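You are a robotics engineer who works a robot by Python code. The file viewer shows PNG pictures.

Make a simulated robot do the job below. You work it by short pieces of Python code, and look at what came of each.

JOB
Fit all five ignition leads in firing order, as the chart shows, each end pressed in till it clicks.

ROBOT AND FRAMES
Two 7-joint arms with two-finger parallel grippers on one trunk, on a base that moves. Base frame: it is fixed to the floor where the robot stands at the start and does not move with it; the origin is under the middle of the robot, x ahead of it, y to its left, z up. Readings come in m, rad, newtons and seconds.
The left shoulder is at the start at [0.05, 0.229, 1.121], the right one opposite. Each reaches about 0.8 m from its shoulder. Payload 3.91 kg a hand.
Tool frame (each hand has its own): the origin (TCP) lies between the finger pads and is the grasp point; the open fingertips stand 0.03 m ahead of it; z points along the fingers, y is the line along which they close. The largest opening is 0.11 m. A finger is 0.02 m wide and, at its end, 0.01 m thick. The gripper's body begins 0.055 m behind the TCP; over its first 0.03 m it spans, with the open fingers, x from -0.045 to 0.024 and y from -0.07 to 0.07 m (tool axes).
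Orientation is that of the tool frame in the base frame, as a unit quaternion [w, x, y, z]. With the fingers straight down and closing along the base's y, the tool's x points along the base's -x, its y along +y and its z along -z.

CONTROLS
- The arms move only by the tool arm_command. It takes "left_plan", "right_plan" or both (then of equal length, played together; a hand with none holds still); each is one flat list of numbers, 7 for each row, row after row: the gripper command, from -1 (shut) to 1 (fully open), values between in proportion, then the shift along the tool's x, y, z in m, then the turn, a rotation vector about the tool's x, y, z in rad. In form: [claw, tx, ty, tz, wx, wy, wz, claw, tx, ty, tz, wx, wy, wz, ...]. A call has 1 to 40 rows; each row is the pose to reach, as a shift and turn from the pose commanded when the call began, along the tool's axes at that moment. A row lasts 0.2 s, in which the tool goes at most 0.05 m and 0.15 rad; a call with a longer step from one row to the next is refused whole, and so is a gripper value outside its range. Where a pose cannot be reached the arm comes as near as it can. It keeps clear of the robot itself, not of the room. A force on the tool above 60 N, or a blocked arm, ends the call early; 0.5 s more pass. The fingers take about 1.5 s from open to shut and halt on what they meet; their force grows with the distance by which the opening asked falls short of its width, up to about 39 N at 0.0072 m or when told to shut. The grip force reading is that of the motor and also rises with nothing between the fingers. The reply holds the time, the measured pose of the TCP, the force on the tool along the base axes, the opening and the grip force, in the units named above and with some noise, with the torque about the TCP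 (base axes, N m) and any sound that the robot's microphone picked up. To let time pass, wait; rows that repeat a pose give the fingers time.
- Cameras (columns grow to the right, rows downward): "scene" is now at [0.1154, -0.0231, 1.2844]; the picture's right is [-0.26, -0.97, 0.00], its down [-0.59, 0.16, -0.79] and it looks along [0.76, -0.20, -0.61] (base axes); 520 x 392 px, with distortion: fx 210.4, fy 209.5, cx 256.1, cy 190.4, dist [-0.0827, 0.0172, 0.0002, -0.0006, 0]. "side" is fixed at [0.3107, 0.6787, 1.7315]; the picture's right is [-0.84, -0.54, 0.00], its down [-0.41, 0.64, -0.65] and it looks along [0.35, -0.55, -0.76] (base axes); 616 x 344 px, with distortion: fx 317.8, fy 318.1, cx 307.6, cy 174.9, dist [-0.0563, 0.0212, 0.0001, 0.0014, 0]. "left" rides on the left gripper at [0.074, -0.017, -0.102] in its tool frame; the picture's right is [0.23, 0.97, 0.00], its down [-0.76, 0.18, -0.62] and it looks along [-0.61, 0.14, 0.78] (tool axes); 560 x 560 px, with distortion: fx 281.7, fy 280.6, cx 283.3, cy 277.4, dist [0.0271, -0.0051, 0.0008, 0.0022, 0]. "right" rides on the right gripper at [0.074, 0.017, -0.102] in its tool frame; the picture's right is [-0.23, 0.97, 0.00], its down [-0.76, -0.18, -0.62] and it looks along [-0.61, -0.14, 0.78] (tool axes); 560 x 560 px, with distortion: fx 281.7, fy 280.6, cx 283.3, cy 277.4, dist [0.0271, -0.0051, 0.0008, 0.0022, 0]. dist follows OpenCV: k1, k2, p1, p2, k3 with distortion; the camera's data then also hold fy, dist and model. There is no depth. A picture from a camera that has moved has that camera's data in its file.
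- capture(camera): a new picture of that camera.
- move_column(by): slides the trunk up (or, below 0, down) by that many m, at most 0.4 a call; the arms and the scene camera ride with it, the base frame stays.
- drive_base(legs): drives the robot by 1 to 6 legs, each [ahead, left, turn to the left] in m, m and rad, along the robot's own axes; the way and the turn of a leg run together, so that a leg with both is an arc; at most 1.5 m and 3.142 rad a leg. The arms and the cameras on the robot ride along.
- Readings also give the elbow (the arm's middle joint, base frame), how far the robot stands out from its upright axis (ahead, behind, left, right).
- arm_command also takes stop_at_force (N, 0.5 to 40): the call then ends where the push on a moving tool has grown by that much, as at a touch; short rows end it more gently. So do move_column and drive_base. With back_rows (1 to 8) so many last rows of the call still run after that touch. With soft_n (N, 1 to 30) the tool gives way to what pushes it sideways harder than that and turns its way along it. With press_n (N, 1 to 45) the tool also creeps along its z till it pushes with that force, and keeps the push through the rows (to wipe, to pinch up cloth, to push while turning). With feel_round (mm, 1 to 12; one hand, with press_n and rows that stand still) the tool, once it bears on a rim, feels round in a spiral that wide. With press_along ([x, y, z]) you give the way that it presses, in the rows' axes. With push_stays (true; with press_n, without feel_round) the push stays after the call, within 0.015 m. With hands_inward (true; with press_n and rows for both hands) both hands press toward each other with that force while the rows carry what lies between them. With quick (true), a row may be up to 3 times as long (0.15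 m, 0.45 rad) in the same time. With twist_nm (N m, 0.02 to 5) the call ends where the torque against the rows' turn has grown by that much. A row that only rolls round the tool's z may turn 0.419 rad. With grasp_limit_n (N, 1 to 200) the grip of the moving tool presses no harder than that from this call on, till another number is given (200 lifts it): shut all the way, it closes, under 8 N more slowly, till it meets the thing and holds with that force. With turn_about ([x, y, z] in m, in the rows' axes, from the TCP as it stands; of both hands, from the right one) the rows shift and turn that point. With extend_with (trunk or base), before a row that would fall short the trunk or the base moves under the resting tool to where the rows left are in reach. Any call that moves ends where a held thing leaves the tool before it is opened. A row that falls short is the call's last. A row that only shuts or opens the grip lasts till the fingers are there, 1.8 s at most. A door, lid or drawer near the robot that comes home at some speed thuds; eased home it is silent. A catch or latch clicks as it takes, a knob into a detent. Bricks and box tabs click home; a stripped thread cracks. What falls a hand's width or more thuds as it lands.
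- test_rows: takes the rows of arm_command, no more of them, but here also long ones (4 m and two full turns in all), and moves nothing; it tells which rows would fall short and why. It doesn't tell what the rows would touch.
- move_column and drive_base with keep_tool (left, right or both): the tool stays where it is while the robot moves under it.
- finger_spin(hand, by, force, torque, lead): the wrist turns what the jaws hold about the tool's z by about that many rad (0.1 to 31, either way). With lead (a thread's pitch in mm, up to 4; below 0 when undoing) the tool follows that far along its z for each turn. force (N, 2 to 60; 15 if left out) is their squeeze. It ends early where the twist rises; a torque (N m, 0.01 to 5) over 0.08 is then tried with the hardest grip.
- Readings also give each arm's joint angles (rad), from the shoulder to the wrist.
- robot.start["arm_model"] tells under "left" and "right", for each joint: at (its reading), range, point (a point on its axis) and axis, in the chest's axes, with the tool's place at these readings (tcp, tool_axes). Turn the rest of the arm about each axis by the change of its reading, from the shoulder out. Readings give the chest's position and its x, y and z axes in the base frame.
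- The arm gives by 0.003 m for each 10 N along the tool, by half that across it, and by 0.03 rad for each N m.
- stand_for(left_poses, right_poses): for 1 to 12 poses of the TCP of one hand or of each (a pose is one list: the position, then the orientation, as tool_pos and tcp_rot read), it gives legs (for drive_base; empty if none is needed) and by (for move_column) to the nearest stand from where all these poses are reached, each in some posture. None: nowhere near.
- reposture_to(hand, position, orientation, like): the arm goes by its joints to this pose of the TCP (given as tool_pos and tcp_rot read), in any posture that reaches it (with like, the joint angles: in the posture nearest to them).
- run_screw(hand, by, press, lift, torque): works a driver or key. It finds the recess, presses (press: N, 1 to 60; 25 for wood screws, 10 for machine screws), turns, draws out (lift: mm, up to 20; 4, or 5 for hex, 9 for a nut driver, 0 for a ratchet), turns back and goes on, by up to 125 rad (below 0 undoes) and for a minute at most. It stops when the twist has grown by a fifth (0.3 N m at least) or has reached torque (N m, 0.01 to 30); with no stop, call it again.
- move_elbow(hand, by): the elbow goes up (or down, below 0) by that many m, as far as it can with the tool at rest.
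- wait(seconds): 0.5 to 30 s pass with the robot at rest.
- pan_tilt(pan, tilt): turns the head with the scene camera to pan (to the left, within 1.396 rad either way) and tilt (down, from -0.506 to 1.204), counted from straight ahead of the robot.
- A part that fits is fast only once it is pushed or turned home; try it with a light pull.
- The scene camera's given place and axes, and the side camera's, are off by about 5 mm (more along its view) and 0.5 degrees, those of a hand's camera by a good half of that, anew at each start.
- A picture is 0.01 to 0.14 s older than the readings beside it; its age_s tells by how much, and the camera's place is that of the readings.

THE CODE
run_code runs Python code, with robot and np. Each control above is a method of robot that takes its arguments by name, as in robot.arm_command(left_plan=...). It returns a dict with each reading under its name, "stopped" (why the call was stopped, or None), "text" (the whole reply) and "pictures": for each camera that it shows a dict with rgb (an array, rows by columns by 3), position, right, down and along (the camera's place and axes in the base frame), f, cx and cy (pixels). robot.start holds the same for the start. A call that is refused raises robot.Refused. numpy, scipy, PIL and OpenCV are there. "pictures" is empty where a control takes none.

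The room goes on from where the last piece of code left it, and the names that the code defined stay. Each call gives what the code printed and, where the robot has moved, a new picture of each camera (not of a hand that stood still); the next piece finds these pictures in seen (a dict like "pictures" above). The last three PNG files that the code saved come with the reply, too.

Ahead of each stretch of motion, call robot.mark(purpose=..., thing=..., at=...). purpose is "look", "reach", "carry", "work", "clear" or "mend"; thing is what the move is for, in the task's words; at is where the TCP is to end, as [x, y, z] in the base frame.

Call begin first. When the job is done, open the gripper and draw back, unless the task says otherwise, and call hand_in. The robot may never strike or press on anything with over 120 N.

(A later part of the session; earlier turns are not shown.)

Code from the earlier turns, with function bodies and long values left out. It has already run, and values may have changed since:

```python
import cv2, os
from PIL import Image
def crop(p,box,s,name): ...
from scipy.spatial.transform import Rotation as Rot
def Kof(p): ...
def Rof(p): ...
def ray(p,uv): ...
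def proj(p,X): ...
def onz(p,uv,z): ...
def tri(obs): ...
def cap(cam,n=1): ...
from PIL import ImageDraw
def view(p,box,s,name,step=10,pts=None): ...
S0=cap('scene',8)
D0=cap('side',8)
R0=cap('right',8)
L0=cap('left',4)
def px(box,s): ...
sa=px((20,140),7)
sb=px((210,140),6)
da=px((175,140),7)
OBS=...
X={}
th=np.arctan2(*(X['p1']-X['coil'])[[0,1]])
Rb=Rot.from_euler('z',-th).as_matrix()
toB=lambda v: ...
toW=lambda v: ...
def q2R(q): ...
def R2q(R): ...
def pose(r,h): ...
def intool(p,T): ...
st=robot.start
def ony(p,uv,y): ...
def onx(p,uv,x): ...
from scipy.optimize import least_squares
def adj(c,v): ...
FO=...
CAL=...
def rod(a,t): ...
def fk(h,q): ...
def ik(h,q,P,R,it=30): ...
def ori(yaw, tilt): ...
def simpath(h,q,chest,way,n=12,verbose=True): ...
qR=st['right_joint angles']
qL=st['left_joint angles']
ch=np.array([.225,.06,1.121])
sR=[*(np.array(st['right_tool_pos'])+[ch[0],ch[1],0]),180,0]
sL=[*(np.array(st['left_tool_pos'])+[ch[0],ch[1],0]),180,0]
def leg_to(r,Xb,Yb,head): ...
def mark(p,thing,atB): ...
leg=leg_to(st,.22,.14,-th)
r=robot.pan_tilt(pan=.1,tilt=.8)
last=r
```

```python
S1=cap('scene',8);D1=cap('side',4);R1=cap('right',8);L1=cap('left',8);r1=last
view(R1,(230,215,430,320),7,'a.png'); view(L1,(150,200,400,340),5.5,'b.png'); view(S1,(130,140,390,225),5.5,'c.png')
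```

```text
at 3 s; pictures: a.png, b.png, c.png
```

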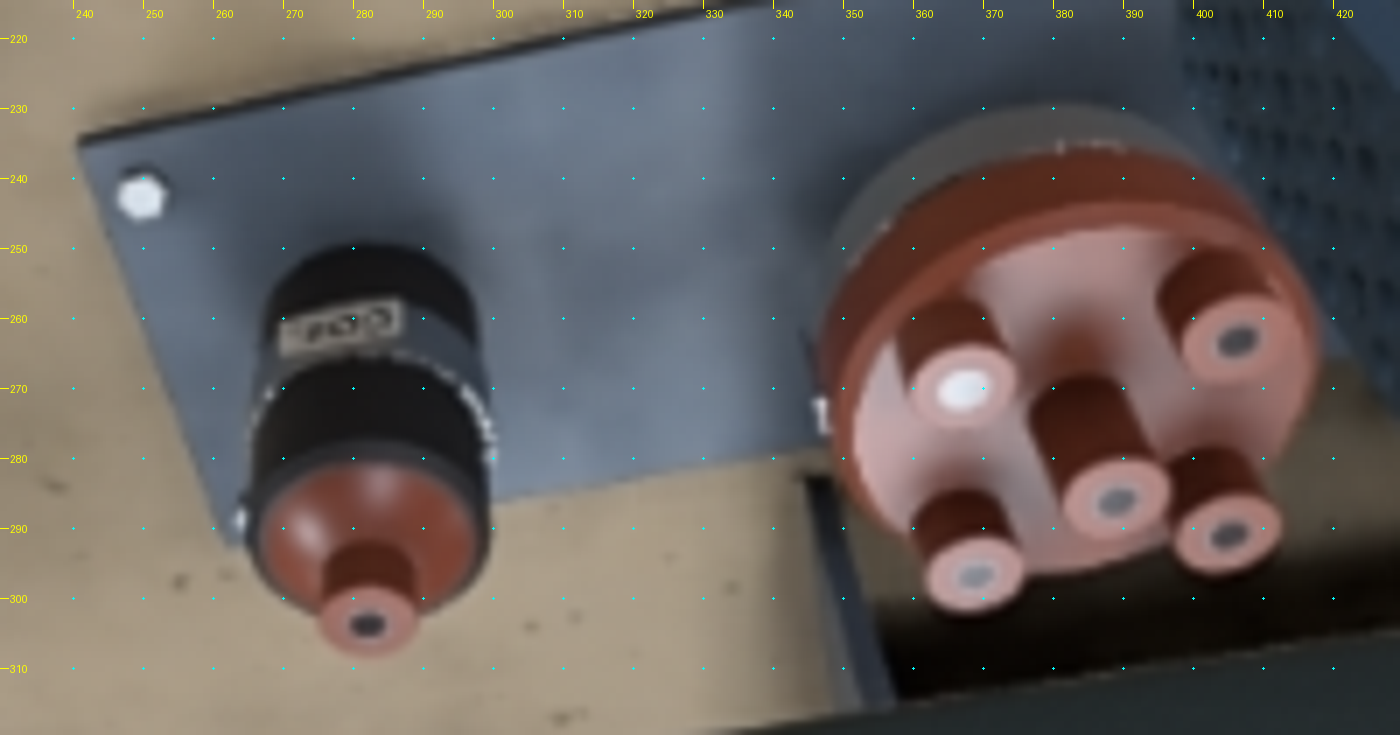

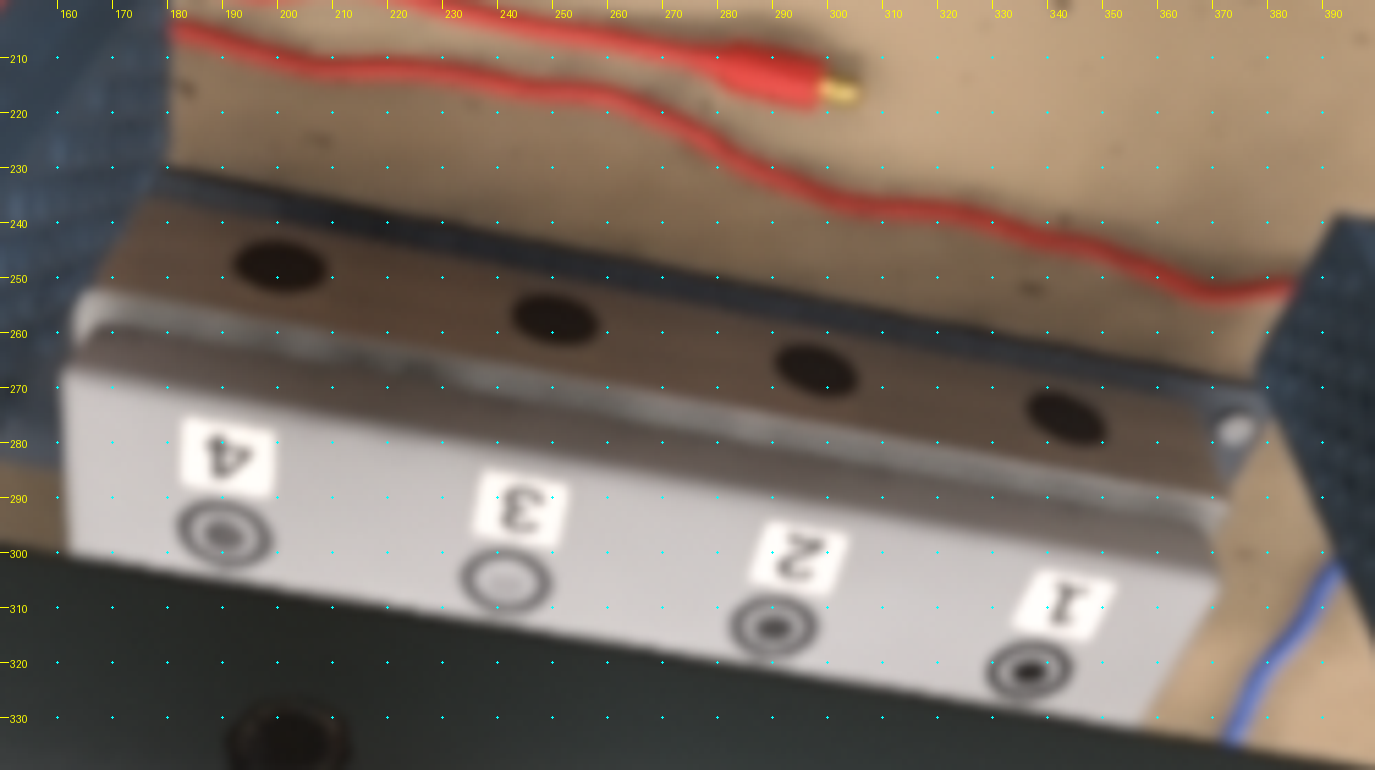

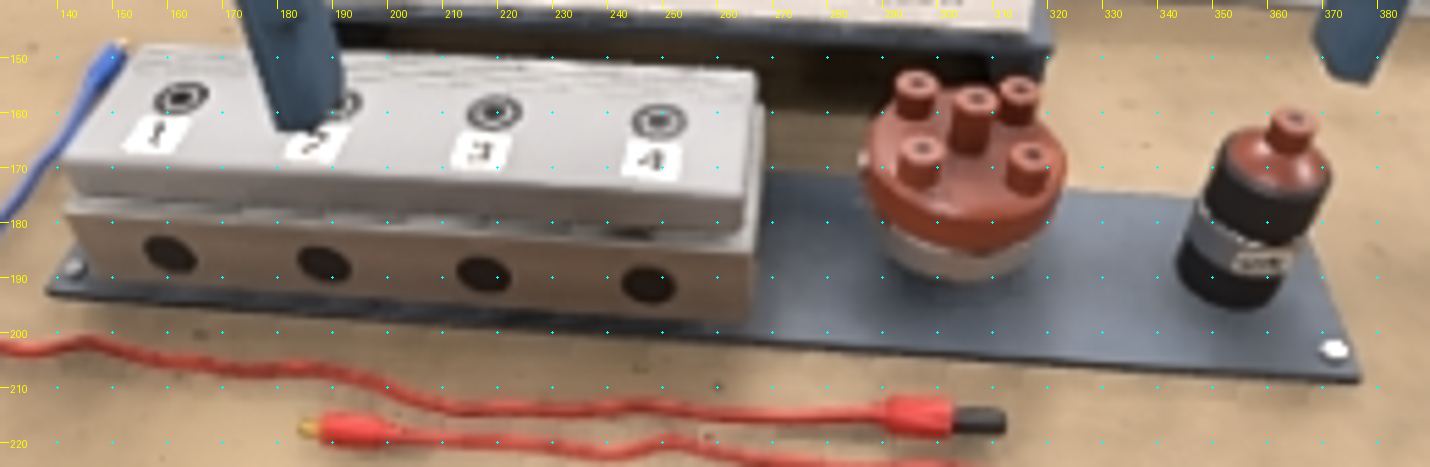

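```python
crop(S1,(180,30,335,150),7,'a.png'); view(R1,(80,100,420,225),4.2,'b.png'); view(L1,(70,40,560,290),2.9,'c.png',20)
```

```text
at 3 s; pictures: a.png, b.png, c.png
```

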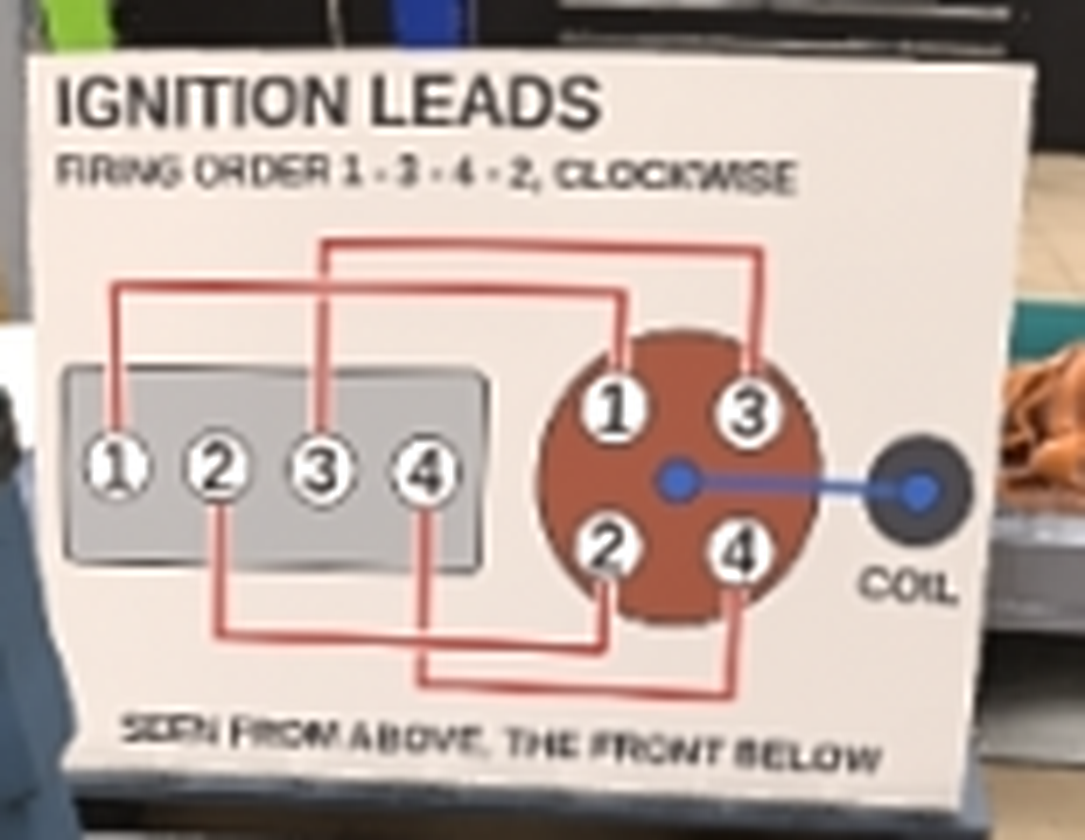

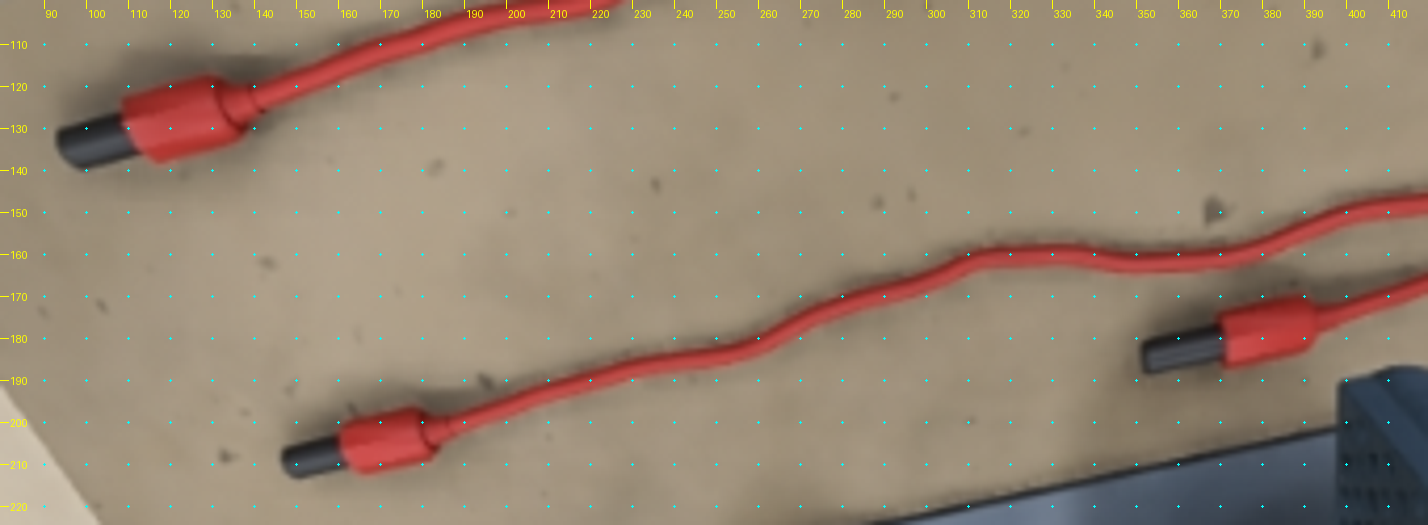

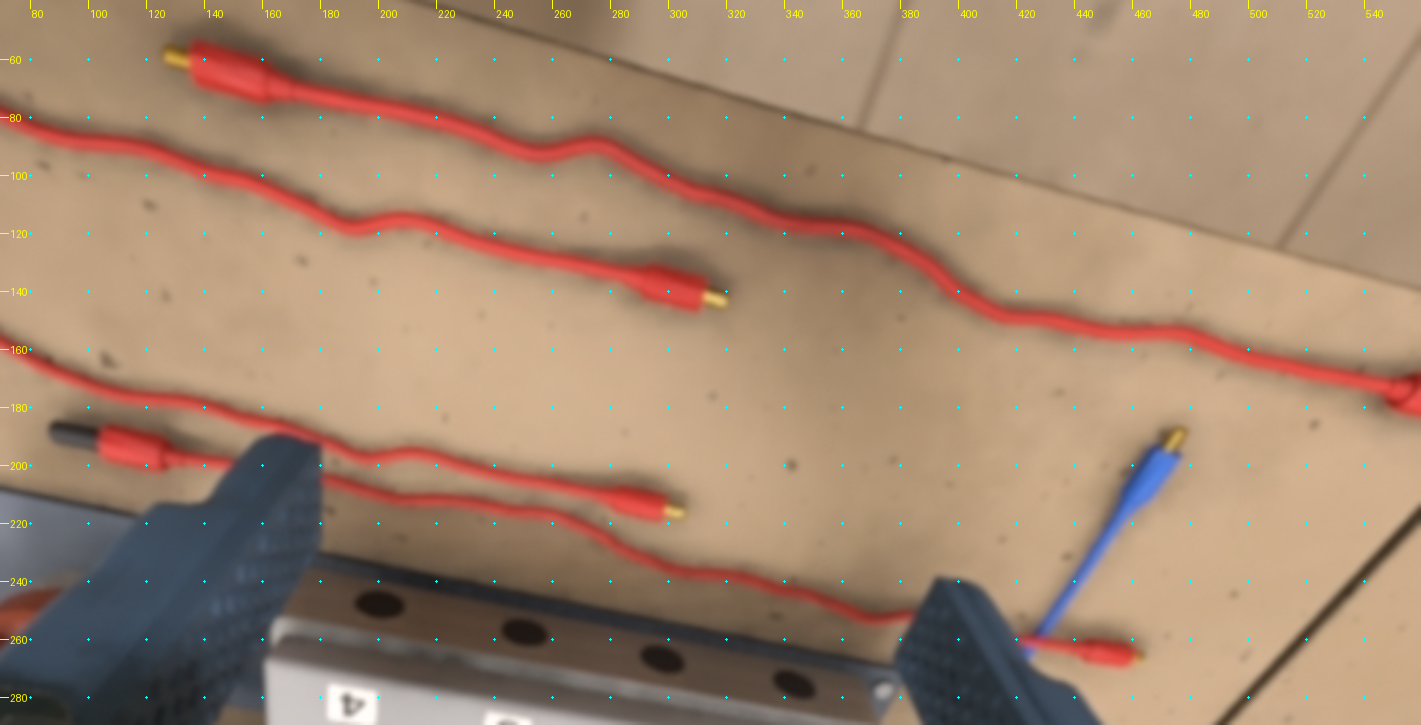

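```python
for p,n in((S0,'scene'),(S1,'scene'),(D0,'side'),(D1,'side'),(R0,'right'),(R1,'right'),(L0,'left'),(L1,'left')): p['name']=n
for p,r_,h in((R0,st,'right'),(R1,r1,'right'),(L0,st,'left'),(L1,r1,'left')):
    c=intool(p,pose(r_,h));print(c['position'],c['right'],c['down'],c['along'])
ra=px((230,215),7);lb_=px((150,200),5.5);sc=px((130,140),5.5);rb=px((80,100),4.2);lc_=px((70,40),2.9)
def add(p,f,d):
    for k,v in d.items(): OBS.setdefault(k,[]).append((p,f(*v)))
add(R1,ra,dict(tFR=(963,388),tFL=(1237,341),tC=(1117,501),tRR=(975,576),tRL=(1229,535),coil=(368,624),boltFR=(141,198),plateFR=(77,146)))
add(L1,lb_,dict(p4=(224,535),p3=(506,582),p2=(774,628),p1=(1029,671),h4=(280,266),h3=(555,320),h2=(816,371),h1=(1067,420),boltFL=(1236,430),C_brass=(859,94)))
add(S1,sc,dict(p1=(181,98),p3=(494,113),p4=(659,121),tRL=(917,82),tRR=(1020,87),tC=(977,98),tFL=(923,149),tFR=(1032,155),coil=(1296,119),boltFR=(1335,349),boltFL=(75,267),plateFR=(1361,377),h1=(170,255),h2=(324,264),h3=(484,274),h4=(649,285),C_brass=(299,427),D_black=(1005,422)))
add(R1,rb,dict(spot2=(1214,211),B_black=(66,151),C_black=(287,465),D_black=(1143,359)))
add(L1,lc_,dict(A_brass=(164,56),B_brass=(727,302),spot=(791,465),D_black=(52,431),E_near=(1182,429),D_brass=(1146,657)))
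add(S0,sa,dict(h1=(893,266),h2=(1045,271),h3=(1201,275)));add(S0,sb,dict(h4=(27,240)))
add(D0,da,dict(h1=(516,358),h2=(658,276),h3=(795,198),h4=(921,126),E_near=(464,831)))
CT={}
for h,ps in(('right',((R0,st),(R1,r1))),('left',((L0,st),(L1,r1)))):
    cs=[intool(p,pose(r_,h)) for p,r_ in ps];c=dict(cs[0])
    for k in('position','right','down','along'): c[k]=np.mean([x[k] for x in cs],0)
    CT[h]=c
def adjc(c,v):
    q=dict(c);R=Rof(c);q['position']=c['position']+R@v[:3];R2=R@Rot.from_rotvec(v[3:6]).as_matrix()
    q['right'],q['down'],q['along']=R2.T;return q
names=['scene','side','right','left']
PRI={}
def BA():
    ks=[k for k in OBS if len(OBS[k])>1];ims={id(p):p for k in ks for p,_ in OBS[k]};ids=list(ims)
    def f(v):
        cal={n:v[6*i:6*i+6] for i,n in enumerate(names)};fg=v[24:27];Xs=v[27:27+3*len(ks)].reshape(-1,3);nz=v[27+3*len(ks):].reshape(-1,6)
        cs={i:adjc(ims[i],cal[ims[i]['name']]+nz[j]) for j,i in enumerate(ids)};res=[]
        for k,x in zip(ks,Xs):
            for p,uv in OBS[k]: res.append((proj(cs[id(p)],x)-uv)/(.7 if '_' in k or k in('corner','plateFR') else .25))
        for h in('right','left'):
            q=adjc(CT[h],cal[h]);res+=[(proj(q,[s[0]*fg[0],s[1]*fg[1],fg[2]])-uv)/.4 for s,uv in FO[h]]
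        res.append((fg-[.01,.055,.03])/[.001,.0005,.001])
        for n in names: res.append(cal[n]/(np.array([.005,.005,.008,.009,.009,.009])*(1 if n in names[:2] else .55)))
        res.append((nz/np.array([.0003]*3+[.0007]*3)).ravel())
        return np.concatenate(res)
    v0=np.r_[np.zeros(24),.01,.055,.03,np.concatenate([tri(OBS[k])[0] for k in ks]),np.zeros(6*len(ids))]
    s=least_squares(f,v0,loss='soft_l1',x_scale=.001,max_nfev=25);v=s.x
    sd=np.sqrt(np.diag(np.linalg.inv(s.jac.T@s.jac)))
    print('rms',np.sqrt(np.mean(s.fun**2)),v[24:27])
    for i,n in enumerate(names): CAL[n]=v[6*i:6*i+6];print(n,CAL[n],sd[6*i:6*i+6])
    for i,k in enumerate(ks): X[k]=v[27+3*i:30+3*i];print(k,toB(X[k]),sd[27+3*i:30+3*i])
BA()
```

```text
[ 0.0739  0.0159 -0.1019] [-0.2254  0.9743 -0.002 ] [-0.7601 -0.1772 -0.6252] [-0.6094 -0.1394  0.7804]
[ 0.0729  0.0156 -0.1004] [-0.2291  0.9734  0.0003] [-0.7608 -0.1788 -0.6239] [-0.6072 -0.1431  0.7815]
[ 0.0741 -0.0175 -0.1021] [0.2271 0.9739 0.001 ] [-0.7601  0.1778 -0.625 ] [-0.6088  0.1411  0.7806]
[ 0.074  -0.0188 -0.1017] [ 0.2301  0.9732 -0.0006] [-0.7613  0.1796 -0.6231] [-0.6062  0.1438  0.7822]
rms 0.41809387496140943 [0.0096 0.0553 0.0299]
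scene [ 0.0054 -0.0013  0.0024 -0.0032  0.002   0.0082] [0.0016 0.0023 0.0017 0.0035 0.0023 0.0019]
side [-0.0004  0.0001 -0.0006 -0.0007  0.003  -0.0052] [0.0038 0.0041 0.0038 0.0035 0.0032 0.0026]
right [ 0.0004 -0.0002  0.0036 -0.0025 -0.0054 -0.0006] [0.0005 0.0007 0.0015 0.003  0.0028 0.0016]
left [-0.001   0.0016  0.0011  0.0016 -0.0031 -0.0005] [0.0005 0.0007 0.0016 0.0029 0.003  0.0015]
p1 [0.8118 0.4731 0.8943] [0.0021 0.0013 0.0026]
p2 [0.8123 0.3855 0.8939] [0.002  0.0011 0.0025]
p3 [0.812  0.2971 0.894 ] [0.0019 0.0011 0.0024]
p4 [0.8119 0.2091 0.8944] [0.0017 0.0012 0.0024]
tRL [0.84   0.0752 0.9072] [0.0017 0.0011 0.0022]
tRR [0.8404 0.0208 0.9071] [0.0017 0.0011 0.0023]
tFL [0.7858 0.075  0.907 ] [0.0015 0.001  0.0022]
tFR [0.7853 0.0208 0.9073] [0.0015 0.001  0.0022]
tC [0.813  0.0481 0.9192] [0.0016 0.001  0.0022]
coil [ 0.8129 -0.1127  0.9189] [0.0018 0.0014 0.0024]
boltFR [ 0.7576 -0.1587  0.8099] [0.0015 0.0014 0.0024]
boltFL [0.7575 0.5449 0.8096] [0.0021 0.0015 0.0029]
plateFR [ 0.743  -0.1715  0.803 ] [0.0023 0.0024 0.0038]
A_brass [0.5101 0.1006 0.8057] [0.0012 0.0011 0.0024]
A_black [0.5073 0.7774 0.8103] [0.0029 0.0027 0.0041]
B_brass [0.5446 0.3642 0.8079] [0.0018 0.0013 0.0029]
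B_black [ 0.5463 -0.3158  0.8063] [0.0013 0.0021 0.0031]
C_brass [0.6614 0.3761 0.8077] [0.0024 0.0014 0.0038]
C_black [ 0.6626 -0.3032  0.8064] [0.0017 0.0027 0.0037]
D_brass [0.6918 0.699  0.8091] [0.0029 0.0025 0.0037]
D_black [0.6952 0.0238 0.8084] [0.0015 0.0012 0.0026]
spot [0.6228 0.429  0.7975] [0.0015 0.0013 0.0026]
spot2 [0.6533 0.0533 0.7976] [0.0012 0.001  0.0022]
spot3 [ 0.5077 -0.0294  0.7967] [0.0014 0.0009 0.0027]
corner [ 0.4692 -0.3989  0.7925] [0.0015 0.0054 0.0066]
h4 [0.7496 0.209  0.834 ] [0.0015 0.0012 0.0024]
h3 [0.7492 0.297  0.8348] [0.0016 0.0011 0.0025]
h2 [0.75   0.3854 0.8337] [0.0018 0.0012 0.0026]
h1 [0.7494 0.4734 0.8344] [0.002  0.0013 0.0027]
E_near [0.5527 0.6253 0.8062] [0.0021 0.0024 0.0037]
at 3 s; pictures: none, as the robot has not moved
```

```python
from scipy.interpolate import PchipInterpolator, CubicSpline
def C(p): return adjc(p,CAL[p['name']])
def CB(p):
    q=C(p)
    for k in('position','right','down','along'): q[k]=toB(q[k])
    return q
def capn(cam,n=4):
    p=cap(cam,n);p['name']=cam;p['read']={k:v for k,v in last.items() if k!='pictures'};return p
def poseB(h,r=None):
    p,R=pose(r or last,h);return toB(p),Rb.T@R
YAW={'left':180.,'right':180.};OPEN={'left':.11,'right':.11}
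def state(h):
    p,R=poseB(h);y=R[:,1];yaw=np.degrees(np.arctan2(y[1],y[0]))+90;yaw+=360*np.round((YAW[h]-yaw)/360)
    a=np.array([np.cos(np.radians(yaw)),np.sin(np.radians(yaw)),0]);t=np.degrees(np.arctan2(R[:,2]@a,-R[2,2]))
    return np.r_[p,yaw,t]
claw=lambda w:float(np.clip(w/.055-1,-1,1))
def path(h,way,n=None,vmax=.04,wmax=.13):
    s0=state(h);p0,R0_=poseB(h);W=[np.r_[s0,OPEN[h]]]
    for w in way: W.append(np.r_[w,W[-1][5]] if len(w)==5 else np.array(w,float))
    W=np.array(W);d=np.diff(W,axis=0)
    L=np.maximum(np.maximum(np.linalg.norm(d[:,:3],axis=1)/vmax,np.radians(np.linalg.norm(d[:,3:5],axis=1))/wmax),1e-3)
    u=np.r_[0,np.cumsum(L)];f=PchipInterpolator(u,W);uu=np.linspace(0,u[-1],400);F=f(uu);d=np.diff(F,axis=0)
    c=np.r_[0,np.cumsum(np.maximum(np.maximum(np.linalg.norm(d[:,:3],axis=1)/vmax,np.radians(np.linalg.norm(d[:,3:5],axis=1))/wmax),1e-9))]
    if n is None: n=int(np.ceil(c[-1]+(1.5 if c[-1]>.3 else 0)))
    v=np.minimum(1,np.minimum((np.arange(n)+1)/2,(n-np.arange(n))/3));s=np.cumsum(v)/v.sum()
    E=Rot.from_matrix(R0_@ori(*s0[3:5]).T).as_rotvec();rows=[]
    for si in s:
        w=f(np.interp(si*c[-1],c,uu));R=Rot.from_rotvec(E*(1-si)).as_matrix()@ori(w[3],w[4])
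        rows.append([claw(w[5]),*((w[:3]-p0)@R0_),*Rot.from_matrix(R0_.T@R).as_rotvec()])
    return np.array(rows),W[-1]
def show(h,r=None):
    r=r or last;print(h,'t',r['t'],'state',state(h),'w',r[h+'_width'],'gf',r[h+'_finger_force'],'F',toB(r[h+'_ft_force']).round(1),'T',toB(r[h+'_torque']).round(2),'q',r[h+'_joint angles'],'stop',r['stopped'],{k:v for k,v in r.items() if k not in st})
def go(test=False,vmax=.04,wmax=.13,kw={},**ways):
    global last
    n=max(len(path(h,w,None,vmax,wmax)[0]) for h,w in ways.items());args={};ends={}
    for h,w in ways.items():
        rows,ends[h]=path(h,w,n,vmax,wmax);args[h+'_plan']=[float(x) for x in rows.ravel()]
    if test: print(n,'rows',robot.test_rows(**args)['text']);return
    last=robot.arm_command(**args,**kw)
    for h in ways: YAW[h]=ends[h][3];OPEN[h]=ends[h][5];show(h)
ZT=.7975
def grasp_pose(face,yaw,tilt=45,s=.0175,clr=.001):
    R=ori(yaw,tilt);a=np.array([np.cos(np.radians(yaw)),np.sin(np.radians(yaw)),0])
    c1=np.array([face[0],face[1],ZT+clr])-s*a;return np.r_[c1-.03*R[:,2]+.01*R[:,0],yaw,tilt]
for n_,a in(('tip',(1143,359)),('face',(1222,342)),('back',(1312,322)),('e1',(1262,303)),('e2',(1272,358)),('t1',(1180,333)),('t2',(1186,366))): print(n_,onz(CB(R1),rb(*a),.808))
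for n_,a in(('tip',(164,56)),('face',(193,62)),('back',(268,82)),('e1',(236,51)),('e2',(226,93))): print(n_,onz(CB(L1),lc_(*a),.8055))
g=grasp_pose([.5073,.752],90);print(g,state('left'),state('right'))
wayL=[[*(g[:3]+[0,0,.045]),90,45,.042]]
go(test=True,left=wayL)
```

```text
tip [0.6953 0.0237 0.808 ]
face [0.6956 0.0517 0.808 ]
back [0.6958 0.0829 0.808 ]
e1 [0.6848 0.0658 0.808 ]
e2 [0.7058 0.069  0.808 ]
t1 [0.6888 0.0373 0.808 ]
t2 [0.7016 0.0387 0.808 ]
tip [0.5103 0.1007 0.8055]
face [0.5095 0.1125 0.8055]
back [0.5089 0.1434 0.8055]
e1 [0.5013 0.1306 0.8055]
e2 [0.5172 0.1254 0.8055]
[ 0.5073  0.7204  0.8268 90.     45.    ] [  0.5299   0.3097   1.1489 180.0708  -0.0188] [  0.5869  -0.0552   1.1375 180.1838   0.0187]
16 rows every row is in reach
at 3 s; pictures: scene, side
```

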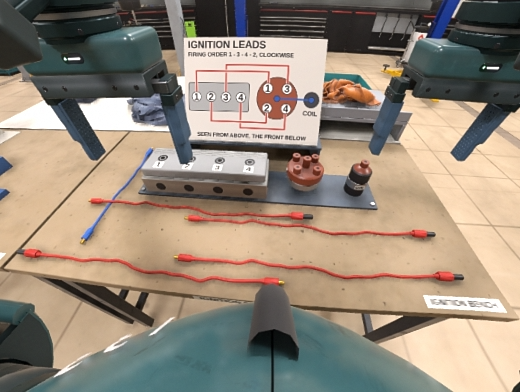

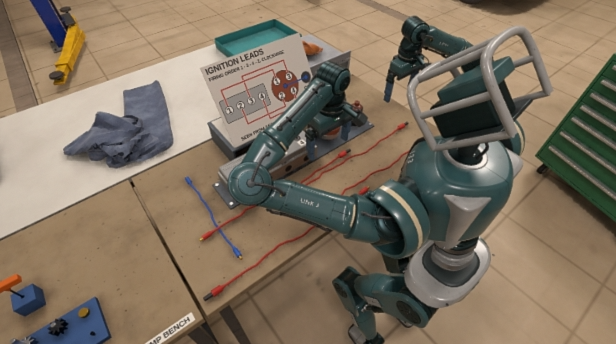

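```python
mark('reach','lead 1, plug end',wayL[0][:3]);go(left=wayL)
L2=capn('left');view(L2,(180,100,400,330),5,'a.png')
```

```text
left t 7.1 state [ 0.5055  0.72    0.8726 90.1085 44.8197] w 0.0436 gf 0.1 F [ 0.3 -1.1 -0.2] T [-0.03 -0.01 -0.02] q [1.731, 1.733, -2.117, 2.093, 0.641, -1.613, -1.063] stop None {"left joints allow a turn about the tool's z of": [1.92, -4.189]}
at 7 s; pictures: scene, left, side, a.png
```

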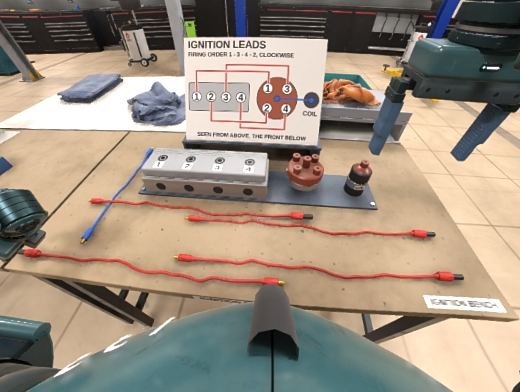

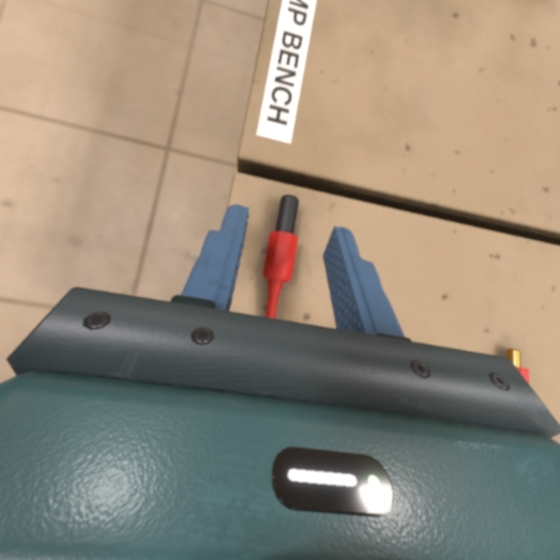

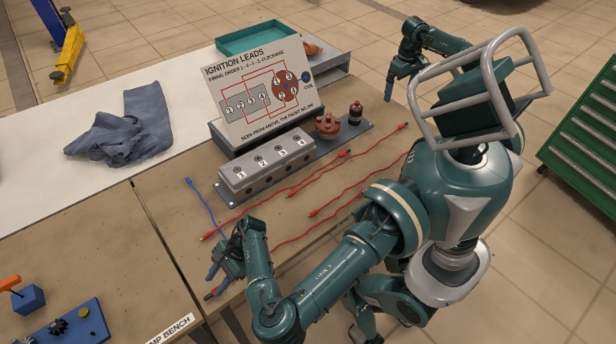

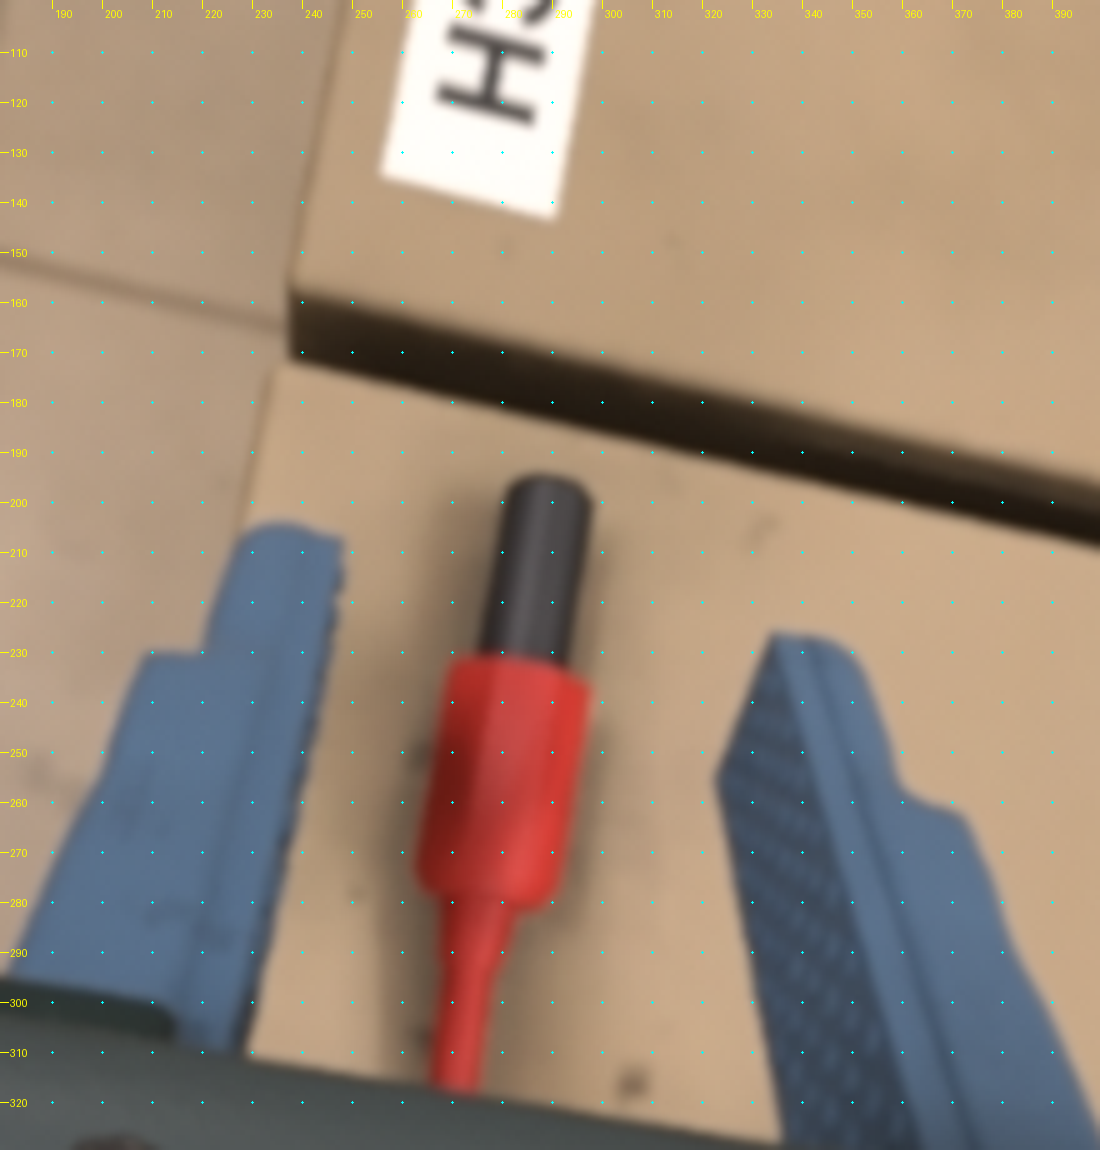

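```python
def rect(c,o,eu,ev,half,name,res=.0001,grid=.005):
    # picture on the plane o+u*eu+v*ev ; u to the right, v up; labels in mm
    hu,hv=half if np.ndim(half) else (half,half)
    us=np.arange(-hu,hu,res)+res/2;vs=np.arange(hv,-hv,-res)-res/2;U,V=np.meshgrid(us,vs)
    Pp=(np.array(o)+U[...,None]*np.array(eu)+V[...,None]*np.array(ev)-c['position'])@Rof(c)
    x=Pp[...,0]/Pp[...,2];y=Pp[...,1]/Pp[...,2];k1,k2,p1,p2,_=c['dist'];r2=x*x+y*y;k=1+k1*r2+k2*r2*r2
    mx=(x*k+2*p1*x*y+p2*(r2+2*x*x))*c['f']+c['cx'];my=(y*k+p1*(r2+2*y*y)+2*p2*x*y)*c['fy']+c['cy']
    im=Image.fromarray(cv2.remap(c['rgb'],mx.astype('f4'),my.astype('f4'),cv2.INTER_CUBIC));d=ImageDraw.Draw(im)
    for u in np.arange(-int(hu/grid),int(hu/grid)+1)*grid:
        xx=(u+hu)/res;d.text((xx-6,2),'%d'%round(u*1000),fill=(255,255,0))
        for v in np.arange(-int(hv/grid),int(hv/grid)+1)*grid:
            yy=(hv-v)/res;s=2 if abs(u)<1e-6 or abs(v)<1e-6 else 1;d.ellipse([xx-s,yy-s,xx+s,yy+s],fill=(0,255,255))
            if abs(u)<1e-6:d.text((2,yy-5),'%d'%round(v*1000),fill=(255,255,0))
    im.save(name)
def hv(yaw): return np.array([np.cos(np.radians(yaw)),np.sin(np.radians(yaw)),0])
def top(p,o,yaw,half,name,**k): rect(CB(p),o,hv(yaw-90),hv(yaw),half,name,**k)
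top(L2,[.5073,.752,ZT+.01],90,(.03,.05),'a.png')
c=intool(L2,pose(last,'left'));print(c['position'],c['right'],c['down'],c['along'])
f2=px((180,100),5)
print(tri([(CB(p),uv) for p,uv in OBS['A_black']]+[(CB(L2),f2(550,487))]))
```

```text
[ 0.0736 -0.0173 -0.1017] [0.2291 0.9734 0.0026] [-0.7622  0.181  -0.6215] [-0.6055  0.1404  0.7834]
(array([0.5077, 0.7779, 0.8102]), [array([ 0.2, -0.1]), array([-0.2,  0.1]), array([-0.9,  0.3])])
at 7 s; pictures: a.png
```

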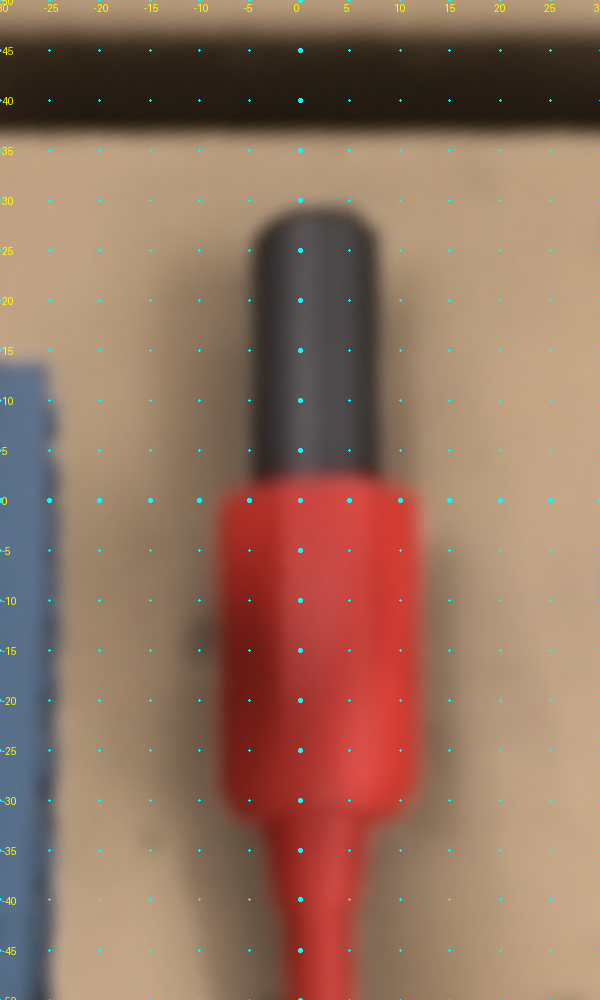

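```python
def rows_to(h,poses,**kw):
    # explicit rows: each [X,Y,Z,yaw,tilt,opening] in the bench frame, from the measured pose
    global last
    p0,R0_=poseB(h);rows=[]
    for w in poses: rows+=[claw(w[5]),*((np.array(w[:3])-p0)@R0_),*Rot.from_matrix(R0_.T@ori(w[3],w[4])).as_rotvec()]
    last=robot.arm_command(**{h+'_plan':[float(x) for x in rows]},**kw);YAW[h]=poses[-1][3];OPEN[h]=poses[-1][5];show(h)
def rel(h,steps,**kw):
    # steps: [dX,dY,dZ,opening] in the bench frame, from the commanded pose
    global last
    p0,R0_=poseB(h);rows=[]
    for w in steps: rows+=[claw(w[3]),*(np.array(w[:3],float)@R0_),0,0,0]
    last=robot.arm_command(**{h+'_plan':[float(x) for x in rows]},**kw);OPEN[h]=steps[-1][3];show(h)
g=grasp_pose([.509,.752],90,s=.019,clr=0);print(g)
mark('reach','lead 1, plug end',g[:3])
dz=[.04,.035,.03,.025,.02,.015,.011,.008,.006,.005,.004,.003,.002,.001,0,-.001,-.002,-.003,-.004,-.005]
rows_to('left',[[*(g[:3]+[0,0,d]),90,45,.036] for d in dz],stop_at_force=2.5)
print(last['text'])
```

```text
[ 0.509   0.7189  0.8258 90.     45.    ]
left t 10.6 state [ 0.5105  0.7177  0.829  90.1547 45.0891] w 0.0352 gf 0.1 F [ 0.7 -1.1  0.9] T [-0.02 -0.02  0.01] q [1.642, 1.634, -2.194, 2.014, 0.616, -1.506, -0.92] stop stopped in row 14 (left hand): the force on the tool changed by as much as was asked; the commanded pose now lies on the row's line, as far along as the tool got {"left joints allow a turn about the tool's z of": [2.094, -3.84], 'stopped in row 14 (left hand)': "the force on the tool changed by as much as was asked; the commanded pose now lies on the row's line, as far along as the tool got"}
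t: 10.6
left_tool_pos: [0.7158, 0.5132, 0.829]
left_tcp_rot: [-0.223, 0.751, 0.538, 0.312]
left_ft_force: [0.3, -1.3, 0.9]
left_torque: [-0.02, -0.01, 0.01]
left_width: 0.0352
left_finger_force: 0.1
left_joint angles: [1.642, 1.634, -2.194, 2.014, 0.616, -1.506, -0.92]
left_elbow: [0.4754, 0.5568, 1.1087]
right_tool_pos: [0.5371, -0.2427, 1.1375]
right_tcp_rot: [0.0, 0.163, 0.987, 0.001]
right_ft_force: [-0.2, -0.1, 0.3]
right_torque: [0.03, 0.01, 0.01]
right_width: 0.1099
right_finger_force: 0.0
right_joint angles: [1.861, 0.826, -1.216, 1.934, -1.15, 2.011, -1.902]
right_elbow: [0.3573, -0.4455, 1.1945]
left joints allow a turn about the tool's z of: [2.094, -3.84]
trunk travel left (down, up): [-0.341, 0.162]
robot x, y, heading: [0.2543, 0.0597, -0.325]
stands out: [0.412, 0.295, 0.606, 0.512]
chest position: [0.2529, 0.0612, 1.1213]
chest axes: [[0.9464, -0.3231, 0.0], [0.3231, 0.9464, 0.0001], [0.0, 0.0, 1.0]]
head pan, tilt: [0.098, 0.799]
stopped in row 14 (left hand): the force on the tool changed by as much as was asked; the commanded pose now lies on the row's line, as far along as the tool got
at 11 s; pictures: scene, left, side
```

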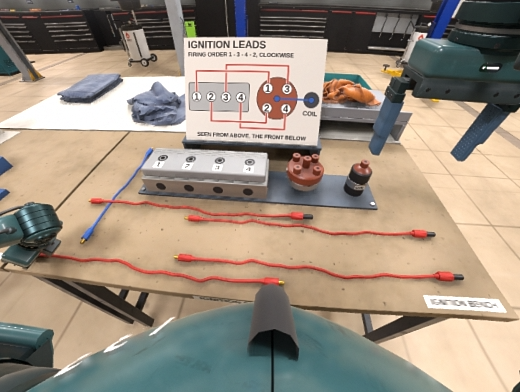

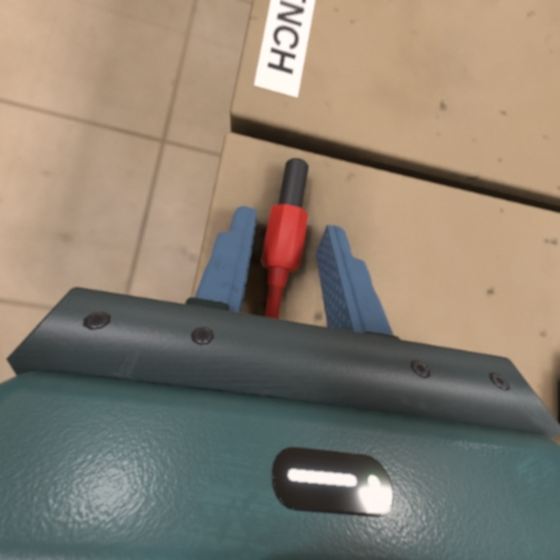

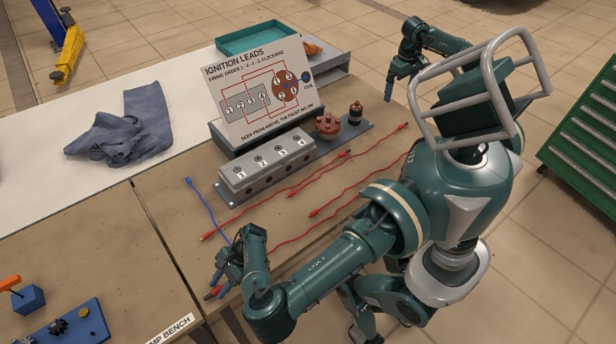

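```python
ZT=.8003
L3=capn('left');top(L3,[.5073,.752,ZT+.01],90,(.03,.05),'a.png');top(L2,[.5073,.752,ZT+.01],90,(.03,.05),'b.png')
c=intool(L3,pose(last,'left'));print(c['position'],c['right'],c['down'],c['along'])
rel('left',[[-.0007,0,.0007,0]])
L4=capn('left');top(L4,[.5073,.752,ZT+.01],90,(.03,.05),'c.png')
c=intool(L4,pose(last,'left'));print(c['position'],c['right'],c['down'],c['along'])
```

```text
[ 0.0742 -0.0175 -0.0996] [ 0.226   0.9741 -0.0014] [-0.7606  0.1756 -0.6252] [-0.6088  0.1424  0.7805]
left t 11.3 state [ 0.5089  0.7188  0.8288 90.1547 45.0891] w 0.0184 gf 39.0 F [ 0.7  0.7 -0.3] T [-0.01 -0.04 -0.02] q [1.641, 1.639, -2.194, 2.019, 0.613, -1.508, -0.92] stop None {"left joints allow a turn about the tool's z of": [2.094, -3.84]}
[ 0.0732 -0.0167 -0.1014] [0.2283 0.9735 0.0012] [-0.7602  0.179  -0.6247] [-0.6084  0.1417  0.781 ]
at 11 s; pictures: scene, left, side, a.png, b.png, c.png
```

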